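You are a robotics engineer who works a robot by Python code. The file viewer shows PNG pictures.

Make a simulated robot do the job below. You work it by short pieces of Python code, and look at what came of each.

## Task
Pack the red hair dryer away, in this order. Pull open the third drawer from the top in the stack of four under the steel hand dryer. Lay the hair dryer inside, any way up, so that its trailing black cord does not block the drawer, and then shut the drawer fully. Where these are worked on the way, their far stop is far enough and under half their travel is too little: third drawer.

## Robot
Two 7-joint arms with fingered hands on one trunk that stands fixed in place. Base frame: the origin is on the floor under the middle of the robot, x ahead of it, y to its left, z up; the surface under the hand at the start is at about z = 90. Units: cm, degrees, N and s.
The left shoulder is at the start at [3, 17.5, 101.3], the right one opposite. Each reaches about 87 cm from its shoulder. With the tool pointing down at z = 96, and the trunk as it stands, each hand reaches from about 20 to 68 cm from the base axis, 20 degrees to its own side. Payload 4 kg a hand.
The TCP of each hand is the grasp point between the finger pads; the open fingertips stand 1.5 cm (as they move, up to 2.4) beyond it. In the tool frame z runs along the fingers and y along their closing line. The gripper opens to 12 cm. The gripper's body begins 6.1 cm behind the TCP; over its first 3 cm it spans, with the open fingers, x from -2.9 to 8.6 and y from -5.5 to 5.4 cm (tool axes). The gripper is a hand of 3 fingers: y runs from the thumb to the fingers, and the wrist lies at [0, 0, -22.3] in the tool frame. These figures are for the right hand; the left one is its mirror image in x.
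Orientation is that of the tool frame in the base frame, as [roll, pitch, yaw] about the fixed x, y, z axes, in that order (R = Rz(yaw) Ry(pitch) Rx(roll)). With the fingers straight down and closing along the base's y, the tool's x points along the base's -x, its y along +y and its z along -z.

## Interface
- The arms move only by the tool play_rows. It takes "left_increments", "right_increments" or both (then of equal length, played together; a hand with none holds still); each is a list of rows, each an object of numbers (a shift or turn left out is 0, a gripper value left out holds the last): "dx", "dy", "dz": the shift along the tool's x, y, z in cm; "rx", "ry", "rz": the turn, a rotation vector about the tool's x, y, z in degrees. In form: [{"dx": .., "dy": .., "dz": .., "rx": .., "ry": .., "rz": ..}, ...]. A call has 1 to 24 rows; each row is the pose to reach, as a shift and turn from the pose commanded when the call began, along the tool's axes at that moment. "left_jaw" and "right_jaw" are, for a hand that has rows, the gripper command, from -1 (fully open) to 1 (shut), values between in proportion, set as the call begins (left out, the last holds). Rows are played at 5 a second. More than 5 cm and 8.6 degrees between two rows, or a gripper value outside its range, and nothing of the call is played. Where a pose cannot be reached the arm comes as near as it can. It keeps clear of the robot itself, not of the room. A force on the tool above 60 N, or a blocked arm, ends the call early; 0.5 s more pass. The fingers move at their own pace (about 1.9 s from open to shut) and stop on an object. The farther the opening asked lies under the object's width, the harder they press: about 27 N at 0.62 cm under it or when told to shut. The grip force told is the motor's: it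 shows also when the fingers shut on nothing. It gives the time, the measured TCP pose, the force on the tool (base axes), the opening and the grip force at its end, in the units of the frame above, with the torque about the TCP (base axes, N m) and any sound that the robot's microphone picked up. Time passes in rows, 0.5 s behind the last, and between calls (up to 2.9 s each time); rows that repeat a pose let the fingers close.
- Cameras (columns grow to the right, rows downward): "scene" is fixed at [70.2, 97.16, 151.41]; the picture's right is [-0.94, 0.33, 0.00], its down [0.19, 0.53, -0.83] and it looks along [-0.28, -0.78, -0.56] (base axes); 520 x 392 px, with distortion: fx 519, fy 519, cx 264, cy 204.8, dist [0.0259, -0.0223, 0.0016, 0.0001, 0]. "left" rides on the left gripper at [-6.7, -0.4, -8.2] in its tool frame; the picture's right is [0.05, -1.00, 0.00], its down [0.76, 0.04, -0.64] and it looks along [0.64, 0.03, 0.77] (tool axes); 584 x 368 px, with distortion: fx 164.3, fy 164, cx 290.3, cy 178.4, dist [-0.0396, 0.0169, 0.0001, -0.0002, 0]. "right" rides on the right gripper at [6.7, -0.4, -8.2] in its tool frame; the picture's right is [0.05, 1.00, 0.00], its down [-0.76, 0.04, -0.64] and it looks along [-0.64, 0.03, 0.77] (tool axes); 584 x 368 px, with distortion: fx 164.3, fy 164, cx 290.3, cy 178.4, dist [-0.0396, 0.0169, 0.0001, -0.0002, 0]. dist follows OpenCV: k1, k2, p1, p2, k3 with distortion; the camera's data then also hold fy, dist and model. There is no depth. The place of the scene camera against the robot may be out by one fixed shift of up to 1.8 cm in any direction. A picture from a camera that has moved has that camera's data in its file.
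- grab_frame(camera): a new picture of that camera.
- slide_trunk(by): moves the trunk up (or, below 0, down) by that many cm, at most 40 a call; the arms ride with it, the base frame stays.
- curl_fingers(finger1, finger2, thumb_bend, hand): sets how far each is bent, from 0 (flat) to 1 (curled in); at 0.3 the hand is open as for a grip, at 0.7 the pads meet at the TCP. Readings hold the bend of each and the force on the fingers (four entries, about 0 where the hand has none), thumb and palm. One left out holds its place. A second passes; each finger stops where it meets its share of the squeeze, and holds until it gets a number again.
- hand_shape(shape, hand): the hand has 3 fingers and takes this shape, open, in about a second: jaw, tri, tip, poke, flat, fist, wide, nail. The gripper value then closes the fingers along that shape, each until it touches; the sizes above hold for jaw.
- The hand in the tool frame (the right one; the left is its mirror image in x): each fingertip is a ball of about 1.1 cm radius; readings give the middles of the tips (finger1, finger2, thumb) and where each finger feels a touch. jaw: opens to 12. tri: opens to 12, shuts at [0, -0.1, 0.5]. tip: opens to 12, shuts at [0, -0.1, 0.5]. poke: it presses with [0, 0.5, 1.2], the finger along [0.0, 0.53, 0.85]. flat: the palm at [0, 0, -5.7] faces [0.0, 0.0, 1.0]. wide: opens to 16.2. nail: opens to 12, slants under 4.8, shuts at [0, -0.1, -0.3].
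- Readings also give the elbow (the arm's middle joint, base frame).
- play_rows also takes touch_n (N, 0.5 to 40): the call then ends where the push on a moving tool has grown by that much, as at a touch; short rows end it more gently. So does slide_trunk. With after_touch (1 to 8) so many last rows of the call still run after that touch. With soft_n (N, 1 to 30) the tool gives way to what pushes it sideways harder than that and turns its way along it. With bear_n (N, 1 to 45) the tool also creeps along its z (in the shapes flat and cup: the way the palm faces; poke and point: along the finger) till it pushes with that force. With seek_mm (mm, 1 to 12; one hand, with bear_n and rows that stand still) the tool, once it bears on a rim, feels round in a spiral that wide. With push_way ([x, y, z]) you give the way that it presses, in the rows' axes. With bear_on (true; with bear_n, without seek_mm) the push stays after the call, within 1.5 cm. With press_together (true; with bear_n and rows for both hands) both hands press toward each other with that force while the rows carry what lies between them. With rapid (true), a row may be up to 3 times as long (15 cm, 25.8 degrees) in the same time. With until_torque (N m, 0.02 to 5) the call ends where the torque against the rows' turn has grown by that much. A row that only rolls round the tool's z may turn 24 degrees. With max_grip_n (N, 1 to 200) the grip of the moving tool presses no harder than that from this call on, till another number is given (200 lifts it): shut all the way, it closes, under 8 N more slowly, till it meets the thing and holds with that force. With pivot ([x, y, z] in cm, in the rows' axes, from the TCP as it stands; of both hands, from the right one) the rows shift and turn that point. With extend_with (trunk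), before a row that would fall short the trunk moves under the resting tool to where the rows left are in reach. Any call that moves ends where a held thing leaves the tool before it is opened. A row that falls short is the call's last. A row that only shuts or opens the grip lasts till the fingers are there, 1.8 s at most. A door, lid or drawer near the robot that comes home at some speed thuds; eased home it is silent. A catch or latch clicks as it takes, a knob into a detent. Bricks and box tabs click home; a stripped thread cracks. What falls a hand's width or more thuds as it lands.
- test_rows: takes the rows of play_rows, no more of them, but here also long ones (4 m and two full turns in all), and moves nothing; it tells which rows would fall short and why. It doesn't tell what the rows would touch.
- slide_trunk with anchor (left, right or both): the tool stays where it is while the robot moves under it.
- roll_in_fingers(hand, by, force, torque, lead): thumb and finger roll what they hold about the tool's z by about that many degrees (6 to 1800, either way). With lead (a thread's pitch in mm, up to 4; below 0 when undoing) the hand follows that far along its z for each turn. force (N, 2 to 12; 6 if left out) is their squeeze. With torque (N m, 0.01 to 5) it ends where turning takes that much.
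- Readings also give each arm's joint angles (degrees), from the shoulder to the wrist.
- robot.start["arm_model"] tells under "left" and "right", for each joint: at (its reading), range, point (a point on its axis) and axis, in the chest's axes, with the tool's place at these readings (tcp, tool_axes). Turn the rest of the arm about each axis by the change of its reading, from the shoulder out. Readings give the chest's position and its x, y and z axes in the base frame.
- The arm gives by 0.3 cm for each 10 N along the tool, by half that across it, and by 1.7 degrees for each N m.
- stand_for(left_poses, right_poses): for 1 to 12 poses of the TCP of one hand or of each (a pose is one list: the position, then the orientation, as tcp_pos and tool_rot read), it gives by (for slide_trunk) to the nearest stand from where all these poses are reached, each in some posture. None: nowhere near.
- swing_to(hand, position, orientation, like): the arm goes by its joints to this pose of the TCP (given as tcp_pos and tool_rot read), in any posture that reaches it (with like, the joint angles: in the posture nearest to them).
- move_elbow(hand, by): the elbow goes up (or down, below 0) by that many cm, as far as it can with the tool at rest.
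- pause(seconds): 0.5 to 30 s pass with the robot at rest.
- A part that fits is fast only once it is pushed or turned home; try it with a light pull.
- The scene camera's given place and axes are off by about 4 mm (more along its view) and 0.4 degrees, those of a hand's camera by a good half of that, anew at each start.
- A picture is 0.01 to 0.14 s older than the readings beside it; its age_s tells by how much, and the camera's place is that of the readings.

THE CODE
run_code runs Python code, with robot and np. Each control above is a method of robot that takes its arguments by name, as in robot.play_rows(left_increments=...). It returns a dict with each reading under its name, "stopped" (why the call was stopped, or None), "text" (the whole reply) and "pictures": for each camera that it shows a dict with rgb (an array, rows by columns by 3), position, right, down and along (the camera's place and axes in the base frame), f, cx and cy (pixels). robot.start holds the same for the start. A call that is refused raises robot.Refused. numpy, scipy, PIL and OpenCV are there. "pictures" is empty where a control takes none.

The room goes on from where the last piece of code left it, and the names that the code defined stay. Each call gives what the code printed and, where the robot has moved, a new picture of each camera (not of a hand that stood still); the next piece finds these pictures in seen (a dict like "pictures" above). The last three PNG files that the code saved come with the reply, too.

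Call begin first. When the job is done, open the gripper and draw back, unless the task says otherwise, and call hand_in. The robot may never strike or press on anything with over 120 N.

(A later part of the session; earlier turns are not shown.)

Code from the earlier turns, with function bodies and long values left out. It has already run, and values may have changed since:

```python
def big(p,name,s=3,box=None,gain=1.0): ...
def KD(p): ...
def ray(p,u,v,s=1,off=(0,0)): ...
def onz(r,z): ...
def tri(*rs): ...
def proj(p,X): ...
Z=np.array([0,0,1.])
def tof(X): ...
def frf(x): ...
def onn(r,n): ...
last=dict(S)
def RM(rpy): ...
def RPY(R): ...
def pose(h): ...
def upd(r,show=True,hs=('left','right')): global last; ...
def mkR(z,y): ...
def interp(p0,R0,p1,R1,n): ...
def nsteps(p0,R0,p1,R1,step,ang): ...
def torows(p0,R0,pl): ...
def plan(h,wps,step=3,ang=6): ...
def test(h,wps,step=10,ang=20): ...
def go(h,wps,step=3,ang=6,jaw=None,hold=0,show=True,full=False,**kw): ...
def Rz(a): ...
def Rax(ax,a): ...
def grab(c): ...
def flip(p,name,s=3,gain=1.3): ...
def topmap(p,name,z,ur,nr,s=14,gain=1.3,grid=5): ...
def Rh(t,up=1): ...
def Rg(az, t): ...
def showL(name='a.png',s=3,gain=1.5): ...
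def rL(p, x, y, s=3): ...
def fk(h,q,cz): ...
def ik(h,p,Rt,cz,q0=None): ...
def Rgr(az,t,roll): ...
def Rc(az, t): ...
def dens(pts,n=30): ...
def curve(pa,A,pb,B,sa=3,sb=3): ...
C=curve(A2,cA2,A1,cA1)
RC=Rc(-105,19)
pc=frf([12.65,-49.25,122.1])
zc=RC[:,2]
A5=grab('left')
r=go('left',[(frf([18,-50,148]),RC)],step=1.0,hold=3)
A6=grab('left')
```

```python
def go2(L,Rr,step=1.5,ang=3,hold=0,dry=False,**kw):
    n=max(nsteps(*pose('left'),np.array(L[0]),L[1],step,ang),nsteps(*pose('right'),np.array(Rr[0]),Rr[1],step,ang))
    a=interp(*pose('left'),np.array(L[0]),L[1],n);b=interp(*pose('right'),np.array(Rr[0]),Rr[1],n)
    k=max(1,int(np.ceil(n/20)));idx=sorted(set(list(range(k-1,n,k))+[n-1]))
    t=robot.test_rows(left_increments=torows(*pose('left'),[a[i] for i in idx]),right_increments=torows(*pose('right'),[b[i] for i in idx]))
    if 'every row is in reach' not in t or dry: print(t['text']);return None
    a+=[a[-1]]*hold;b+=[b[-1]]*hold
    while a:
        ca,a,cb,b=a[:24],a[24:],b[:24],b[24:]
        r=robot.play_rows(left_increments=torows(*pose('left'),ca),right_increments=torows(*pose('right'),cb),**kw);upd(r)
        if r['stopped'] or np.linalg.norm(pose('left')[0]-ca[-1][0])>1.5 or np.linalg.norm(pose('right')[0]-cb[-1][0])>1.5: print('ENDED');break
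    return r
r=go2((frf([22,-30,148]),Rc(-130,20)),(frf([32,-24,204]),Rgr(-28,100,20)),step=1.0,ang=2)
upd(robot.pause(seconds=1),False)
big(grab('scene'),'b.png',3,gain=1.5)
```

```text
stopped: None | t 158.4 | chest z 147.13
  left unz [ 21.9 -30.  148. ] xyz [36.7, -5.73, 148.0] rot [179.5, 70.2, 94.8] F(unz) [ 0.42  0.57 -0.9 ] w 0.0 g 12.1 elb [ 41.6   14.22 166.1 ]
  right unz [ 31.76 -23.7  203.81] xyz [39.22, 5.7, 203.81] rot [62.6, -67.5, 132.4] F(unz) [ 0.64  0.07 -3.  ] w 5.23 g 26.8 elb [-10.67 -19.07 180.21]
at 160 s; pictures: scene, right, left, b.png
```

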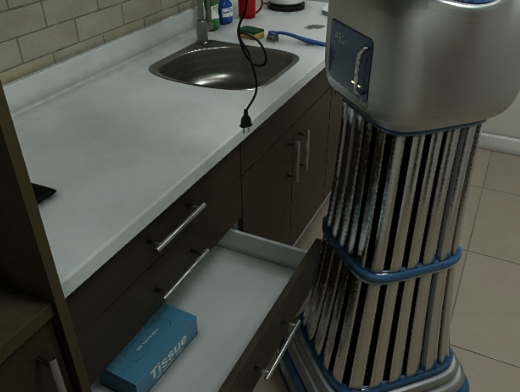

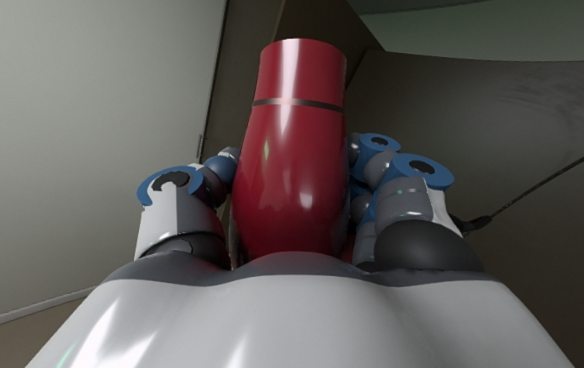

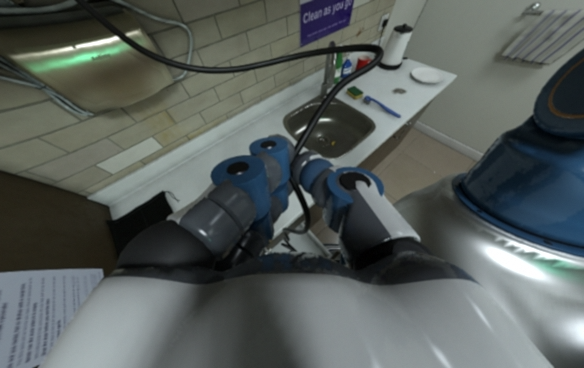

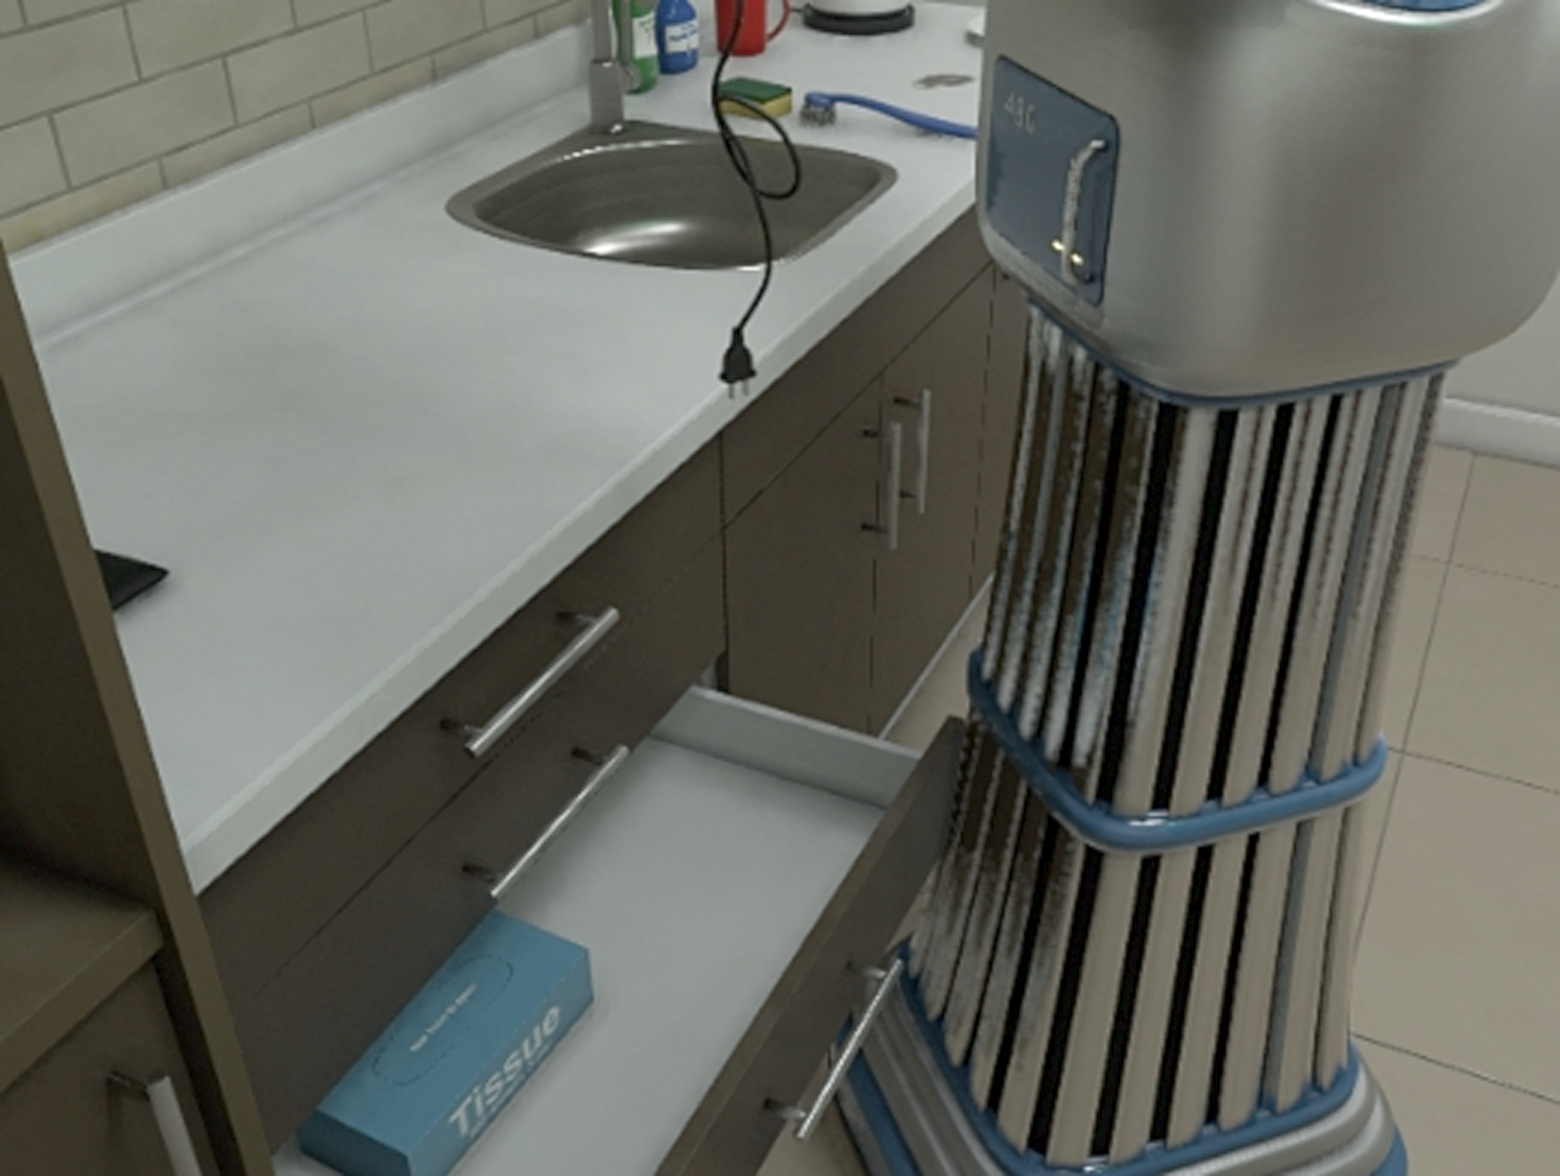

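```python
r=go2((frf([21,-31,132]),Rc(-125,22)),(frf([32,-24,196]),Rgr(-35,85,0)),step=1.0,ang=2)
if r is not None:
    r=upd(robot.slide_trunk(by=-14))
    r=upd(robot.slide_trunk(by=-14))
    upd(robot.pause(seconds=1),False)
    big(grab('scene'),'b.png',3,gain=1.5)
```

```text
stopped: None | t 166.4 | chest z 147.13
  left unz [ 20.9  -30.97 131.76] xyz [36.68, -7.12, 131.76] rot [-179.8, 68.2, 99.8] F(unz) [-0.57  0.28 -1.5 ] w 0.0 g 12.0 elb [ 47.72  10.66 151.22]
  right unz [ 32.12 -24.07 196.02] xyz [39.73, 5.69, 196.02] rot [-178.7, -85.4, 8.8] F(unz) [-0.71  0.   -3.5 ] w 5.23 g 27.2 elb [-10.56 -18.84 180.44]
stopped: None | t 168.7 | chest z 133.1
  left unz [ 20.96 -31.   117.91] xyz [36.74, -7.1, 117.91] rot [-179.9, 68.2, 99.7] F(unz) [-0.85 -0.42 -0.9 ] w 0.0 g 12.4 elb [ 47.77  10.68 137.52]
  right unz [ 32.04 -24.15 182.13] xyz [39.73, 5.58, 182.13] rot [-179.3, -84.9, 9.6] F(unz) [-0.42 -0.57 -3.1 ] w 5.23 g 26.8 elb [-10.61 -18.2  166.7 ]
stopped: None | t 171.0 | chest z 119.08
  left unz [ 20.97 -31.01 104.01] xyz [36.76, -7.1, 104.01] rot [-179.8, 68.2, 99.7] F(unz) [ 0.35 -0.49 -0.1 ] w 0.0 g 11.9 elb [ 47.6   10.36 123.58]
  right unz [ 32.06 -24.03 168.25] xyz [39.66, 5.68, 168.25] rot [-179.3, -84.9, 9.6] F(unz) [-0.14  0.71 -3.9 ] w 5.23 g 26.9 elb [-10.64 -17.8  152.4 ]
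at 172 s; pictures: scene, right, left, b.png
```

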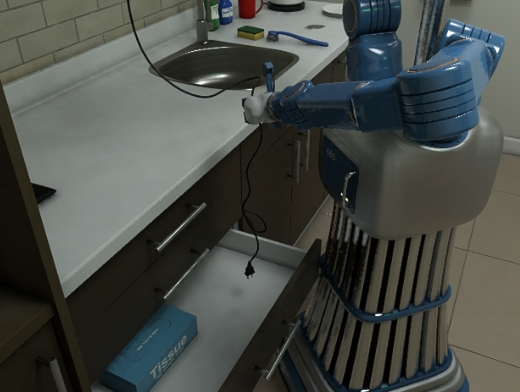

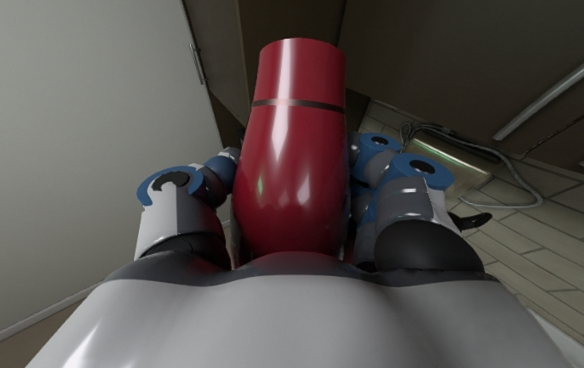

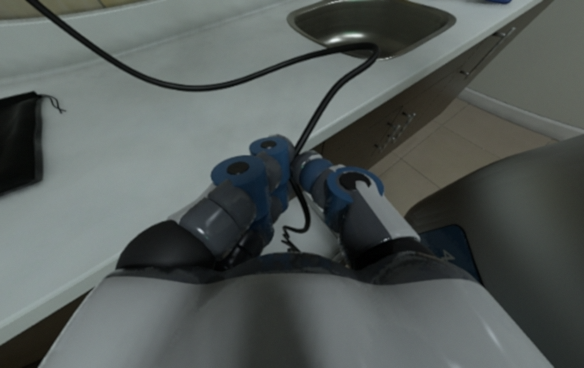

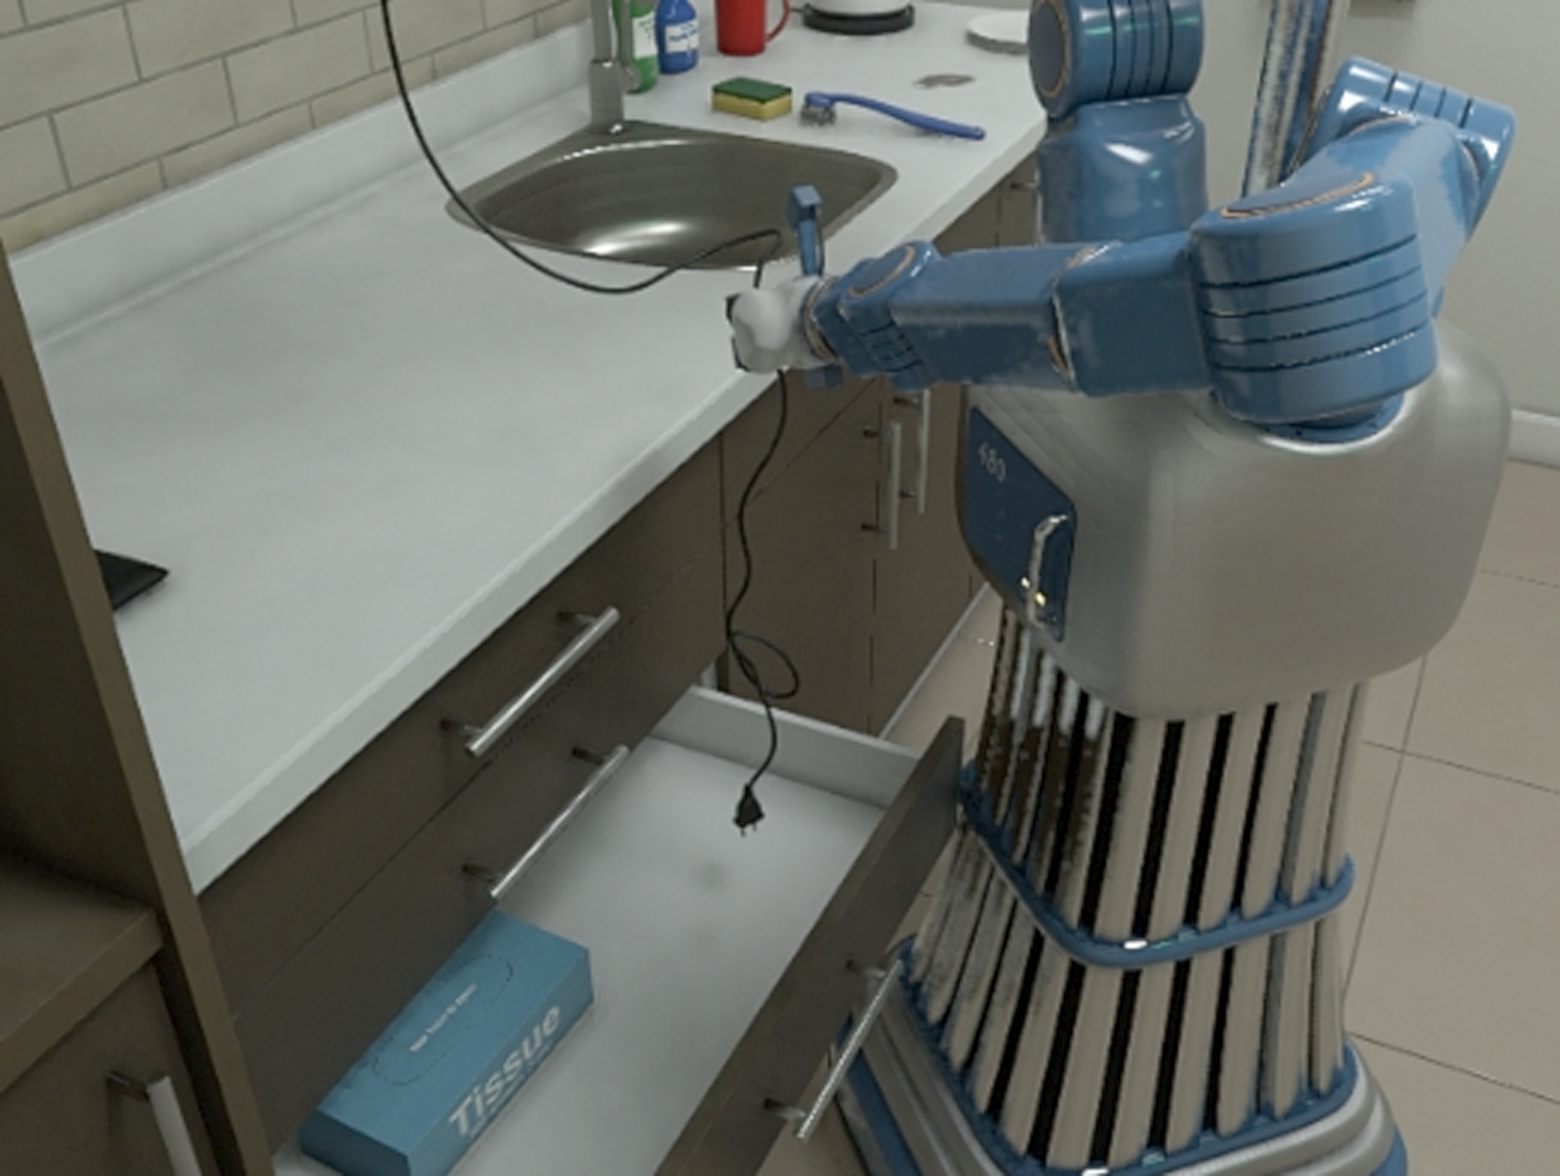

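```python
r=go('left',[(frf([19,-31.5,97]),Rc(-125,22)),(frf([24,-31,88]),Rc(-125,24))],step=0.8,ang=2,hold=2)
upd(robot.pause(seconds=1),False)
big(grab('scene'),'b.png',3,gain=1.5)
```

```text
stopped: None | t 179.9 | chest z 119.07
  left unz [ 23.94 -31.01  87.86] xyz [38.86, -5.0, 87.86] rot [179.7, 65.8, 100.1] F(unz) [-0.   -0.99  0.8 ] w 0.0 g 12.1 elb [ 46.9   10.4  111.66]
stopped: None | t 180.4 | chest z 119.07
  left unz [ 23.98 -30.89  88.1 ] xyz [38.8, -4.89, 88.1] rot [179.8, 65.7, 99.6] F(unz) [-0.14  0.14 -0.2 ] w 0.0 g 11.9 elb [ 47.32  10.37 112.45]
at 181 s; pictures: scene, left, b.png
```

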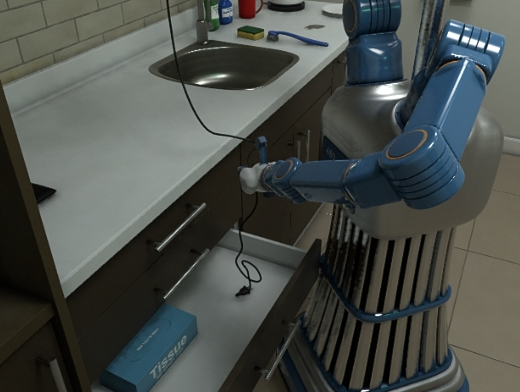

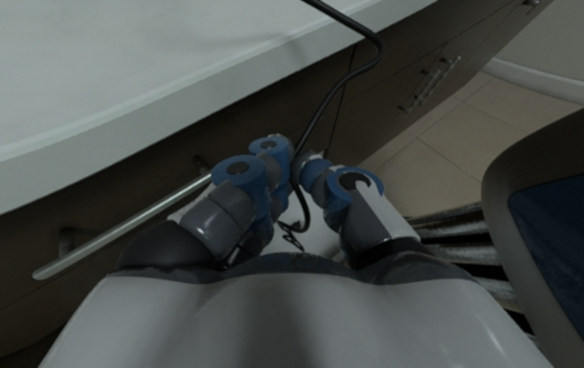

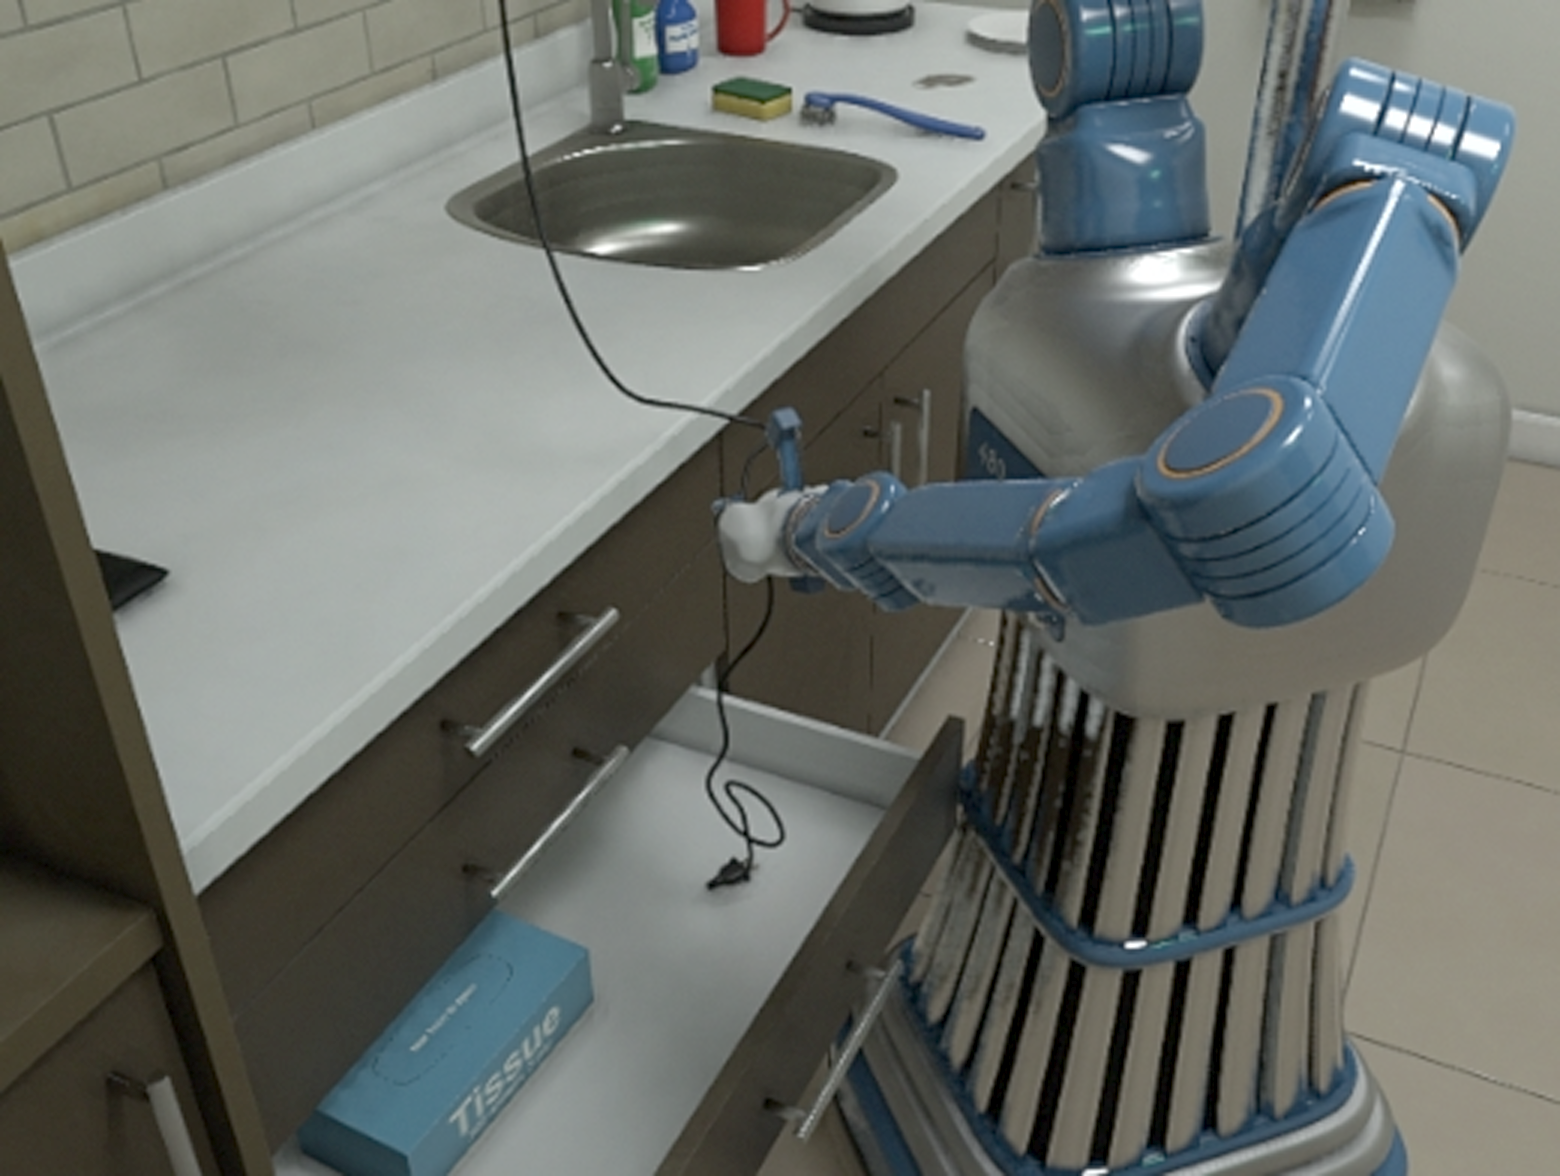

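```python
r=go2((frf([30,-30,84]),Rc(-125,28)),(frf([40,-20,166]),Rgr(-45,75,0)),step=1.0,ang=2)
r=upd(robot.slide_trunk(by=-9))
r=go2((frf([39,-29,66]),Rc(-128,40)),(frf([43,-20,148]),Rgr(-50,60,0)),step=0.9,ang=2)
upd(robot.pause(seconds=1),False)
big(grab('scene'),'b.png',3,gain=1.5)
```

```text
stopped: None | t 183.9 | chest z 119.03
  left unz [ 30.03 -29.93  83.98] xyz [42.4, 0.07, 83.98] rot [-179.5, 62.0, 100.2] F(unz) [ 0.07 -0.92 -0.7 ] w 0.0 g 11.9 elb [ 47.64   9.39 113.6 ]
  right unz [ 40.07 -19.95 166.07] xyz [42.44, 14.23, 166.07] rot [-179.4, -75.2, -0.7] F(unz) [ 0.28  0.57 -4.3 ] w 5.21 g 26.5 elb [  5.28  -9.8  148.32]
stopped: None | t 185.6 | chest z 110.11
  left unz [ 30.   -30.    74.85] xyz [42.42, -0.0, 74.85] rot [-179.7, 62.0, 100.1] F(unz) [0.28 0.57 0.7 ] w 0.0 g 12.0 elb [ 47.56   9.64 104.57]
  right unz [ 39.89 -19.87 157.04] xyz [42.26, 14.16, 157.04] rot [-179.0, -75.4, -1.1] F(unz) [-0.64 -0.21 -3.7 ] w 5.18 g 27.2 elb [  4.94  -9.99 139.5 ]
stopped: None | t 189.2 | chest z 110.3
  left unz [ 38.86 -28.87  66.01] xyz [47.89, 7.06, 66.01] rot [179.9, 50.3, 97.3] F(unz) [0.07 0.35 0.2 ] w 0.0 g 12.6 elb [ 46.94   4.06 103.94]
  right unz [ 43.13 -20.09 147.79] xyz [44.7, 16.29, 147.79] rot [179.7, -59.7, -4.6] F(unz) [-0.21 -0.35 -3.4 ] w 5.2 g 27.2 elb [ 11.09  -9.93 135.34]
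at 190 s; pictures: scene, right, left, b.png
```

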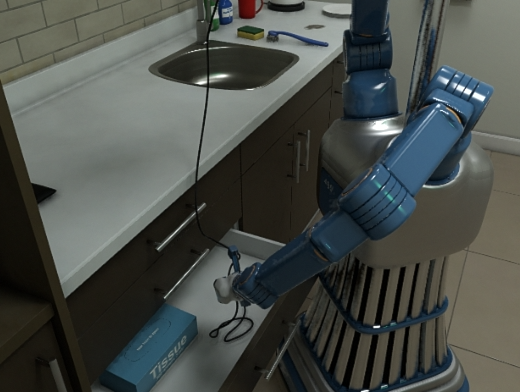

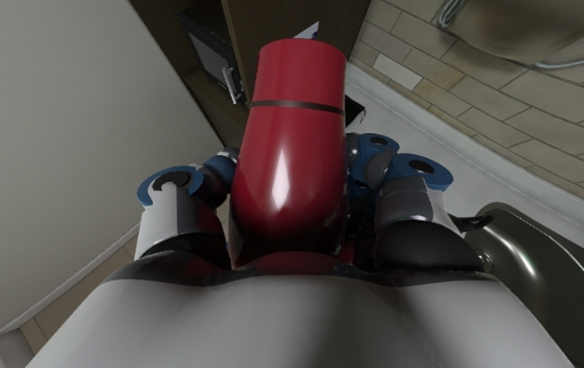

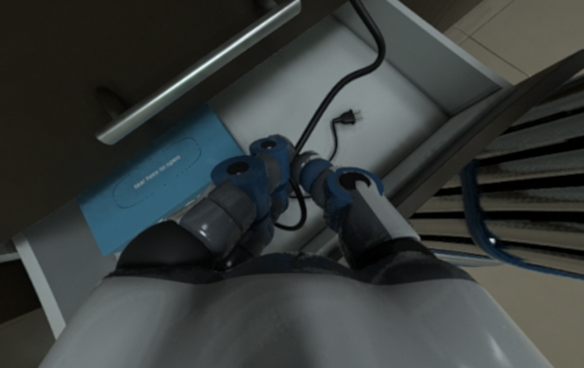

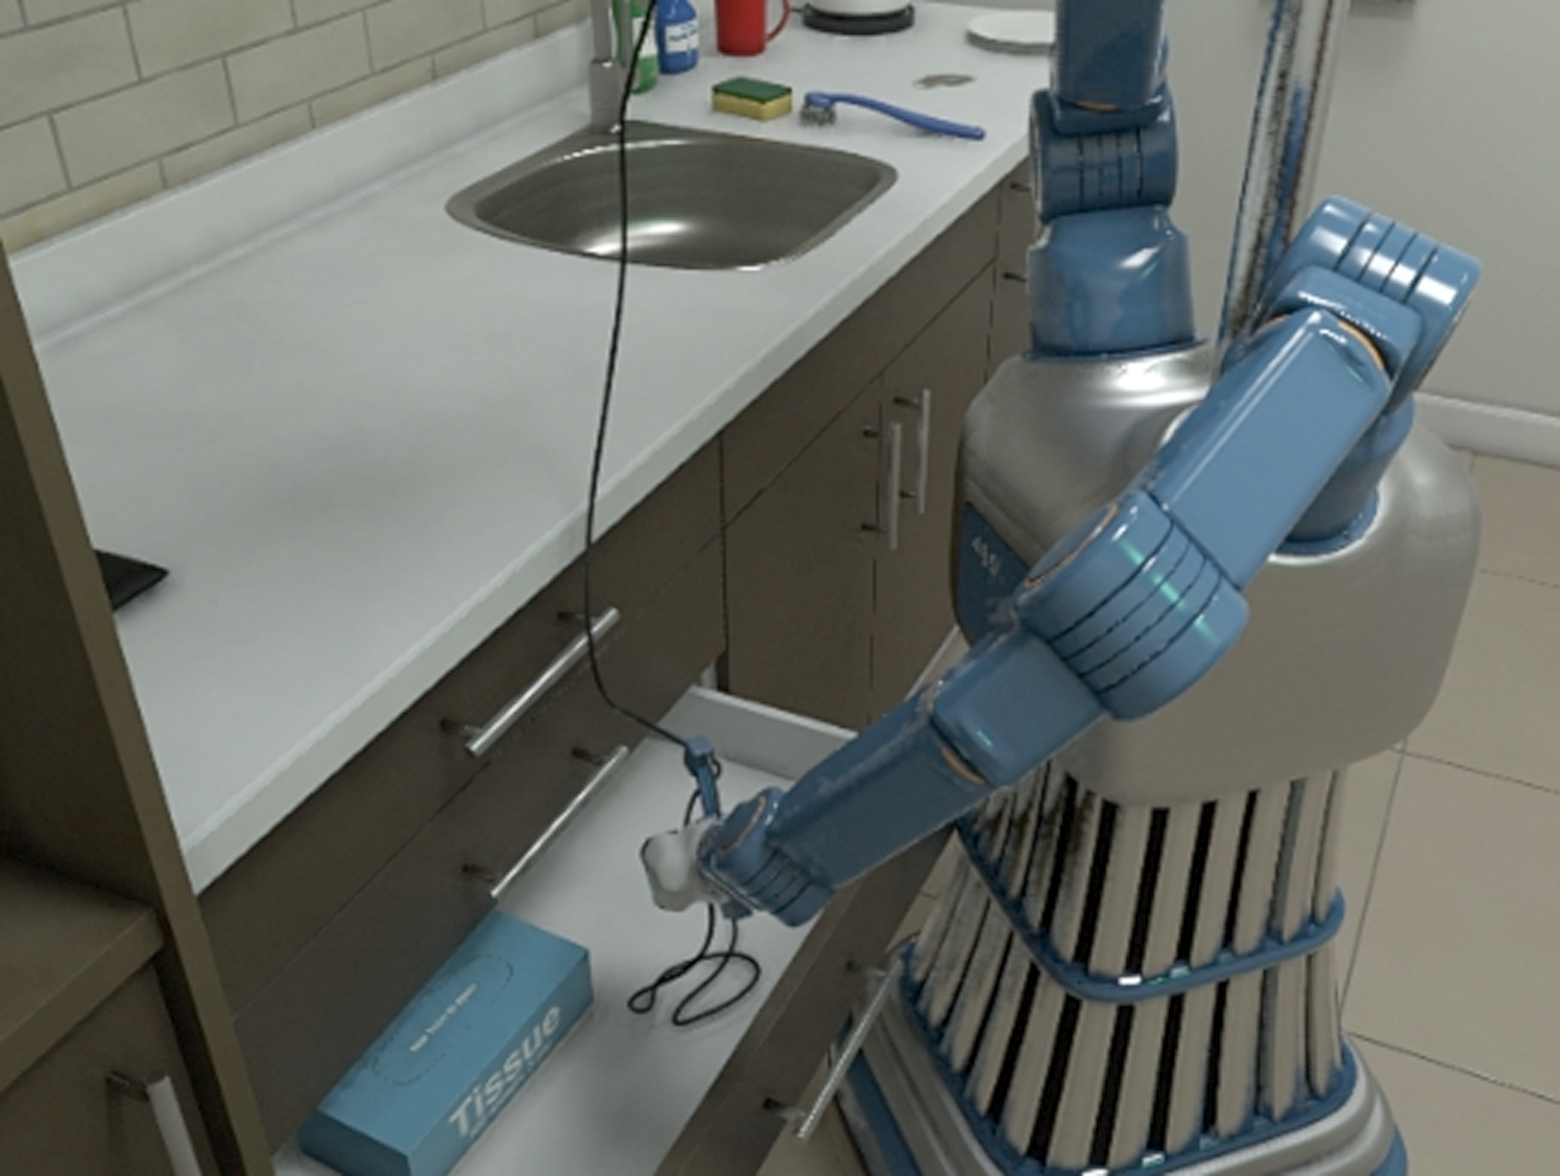

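```python
r=upd(robot.slide_trunk(by=-4))
r=go2((frf([50,-31,55]),Rc(-128,58)),(frf([47,-20,135]),Rgr(-50,48,0)),step=0.8,ang=2)
upd(robot.pause(seconds=1),False)
big(grab('scene'),'b.png',3,gain=1.5);big(grab('left'),'a.png',3,gain=1.6)
```

```text
stopped: None | t 191.5 | chest z 106.15
  left unz [ 38.92 -28.98  62.01] xyz [48.01, 7.03, 62.01] rot [179.8, 50.3, 97.2] F(unz) [-0.35 -0.64 -0.5 ] w 0.0 g 12.4 elb [ 46.96   3.97 100.21]
  right unz [ 43.13 -20.1  143.96] xyz [44.71, 16.29, 143.96] rot [179.8, -59.8, -4.6] F(unz) [ 1.13  0.42 -3.8 ] w 5.21 g 26.9 elb [ 11.27  -9.6  131.29]
stopped: None | t 196.3 | chest z 106.06
  left unz [ 49.9  -30.95  55.11] xyz [57.17, 13.4, 55.11] rot [-179.7, 31.9, 96.8] F(unz) [0.   0.99 0.  ] w 0.0 g 11.9 elb [42.04 -5.41 95.69]
  right unz [ 46.98 -20.12 134.72] xyz [47.45, 18.99, 134.72] rot [179.9, -48.0, -5.1] F(unz) [-0.42  0.28 -4.1 ] w 5.21 g 26.8 elb [ 11.81 -11.44 130.83]
at 197 s; pictures: scene, right, left, b.png, a.png
```

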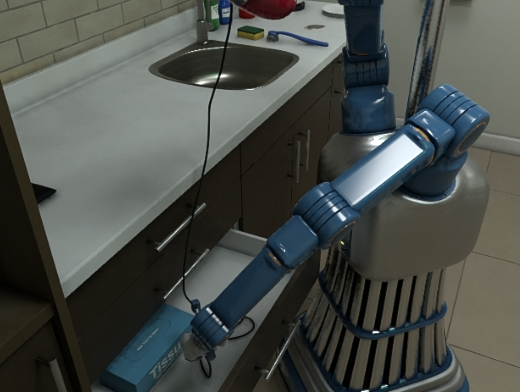

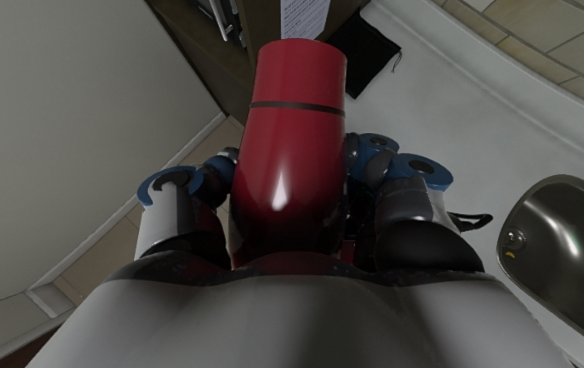

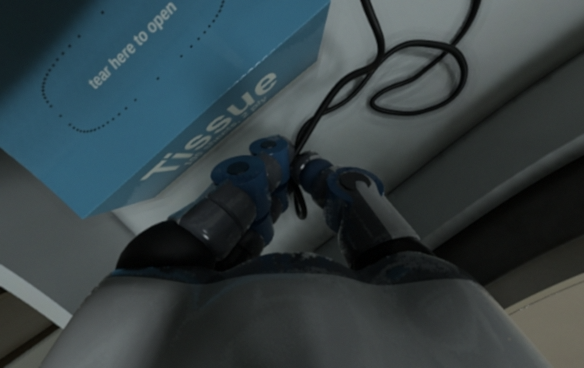

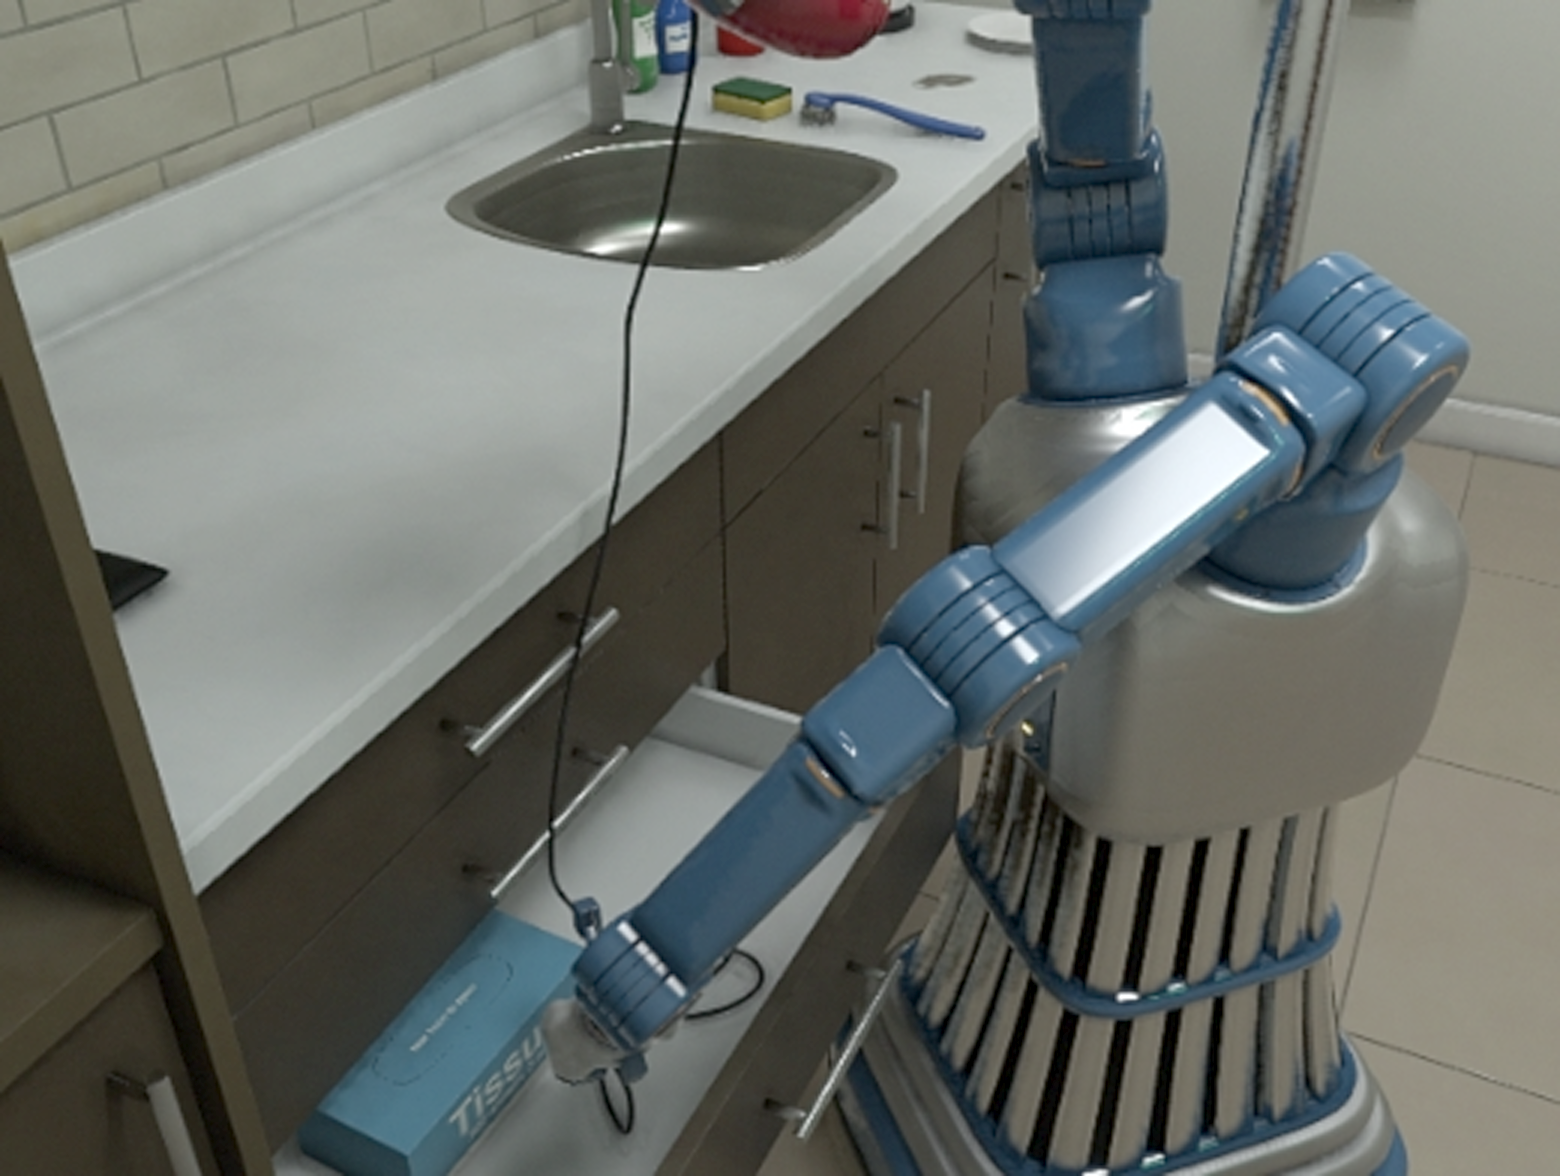

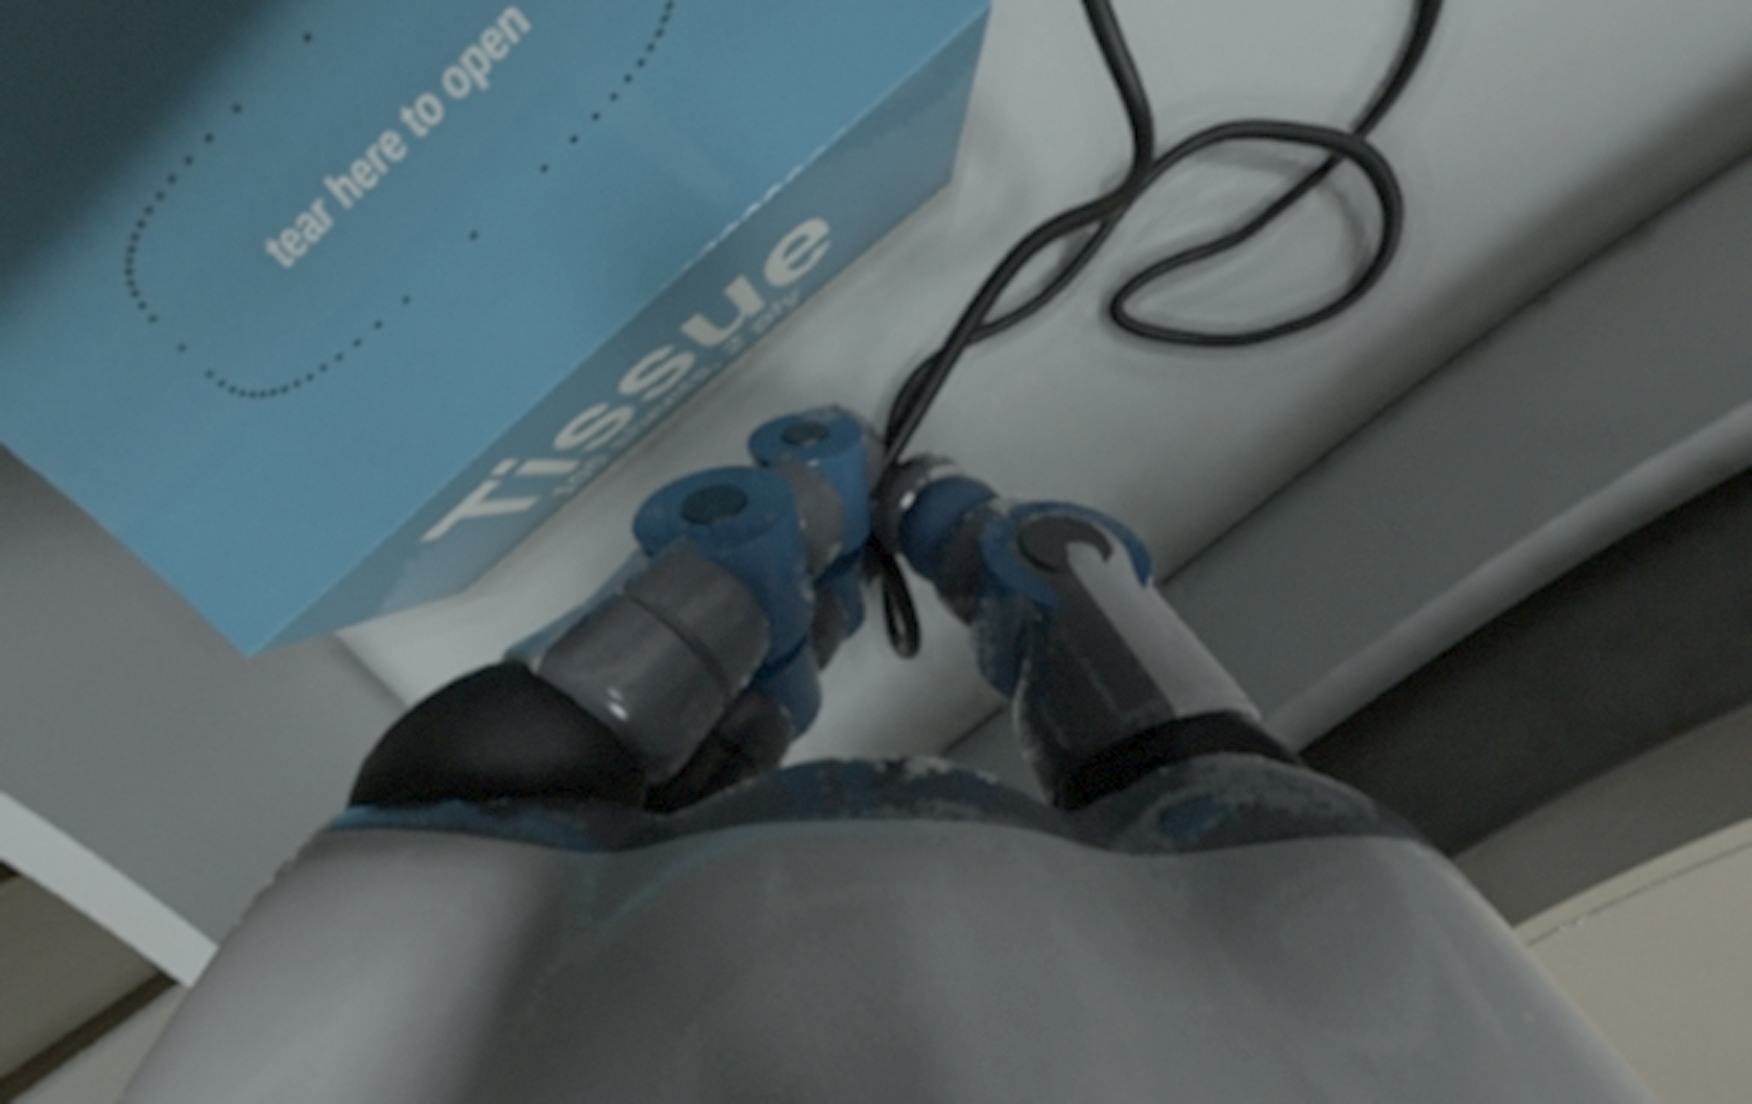

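```python
r=go2((frf([50.5,-31,52]),Rc(-128,60)),(frf([43,-20,125]),Rgr(-52,40,0)),step=0.8,ang=2)
RL=pose('left')[1]
r=go('left',[(None,RL)],jaw=0.5,hold=7)
r=go('left',[(pose('left')[0]-12*RL[:,2],RL)],step=1.2)
A7=grab('left');big(A7,'a.png',3,gain=1.6)
r=go('left',[(frf([60,-18,78]),Rc(-140,65))],step=2,jaw=-0.9)
A8=grab('left');big(A8,'c.png',3,gain=1.6)
big(grab('scene'),'b.png',3,gain=1.5)
```

```text
stopped: None | t 200.7 | chest z 106.06
  left unz [ 50.62 -31.05  51.96] xyz [57.75, 13.84, 51.96] rot [180.0, 29.6, 97.0] F(unz) [ 0.28 -0.85  0.6 ] w 0.0 g 11.8 elb [38.81 -6.34 90.5 ]
  right unz [ 42.82 -19.81 124.96] xyz [44.28, 16.27, 124.96] rot [-179.7, -40.0, -7.0] F(unz) [ 0.14  0.71 -4.2 ] w 5.21 g 26.8 elb [  3.96 -14.26 136.3 ]
stopped: None | t 203.3 | chest z 106.06
  left unz [ 50.61 -31.06  51.95] xyz [57.75, 13.83, 51.95] rot [-179.9, 29.9, 96.9] F(unz) [-0.    0.28  0.5 ] w 3.01 g 0.1 elb [38.81 -6.34 90.5 ]
stopped: None | t 205.7 | chest z 106.06
  left unz [ 54.22 -26.35  62.3 ] xyz [56.97, 19.71, 62.3] rot [180.0, 29.9, 96.9] F(unz) [-0.92  0.21 -0.7 ] w 3.06 g 0.1 elb [ 45.4   -2.01 103.65]
stopped: None | t 208.3 | chest z 106.06
  left unz [ 59.8  -18.08  78.18] xyz [55.07, 29.5, 78.18] rot [179.9, 24.6, 85.2] F(unz) [-0.07 -0.92  0.5 ] w 11.48 g 0.2 elb [ 45.61   2.56 115.83]
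at 208 s; pictures: scene, right, left, a.png, c.png, b.png
```

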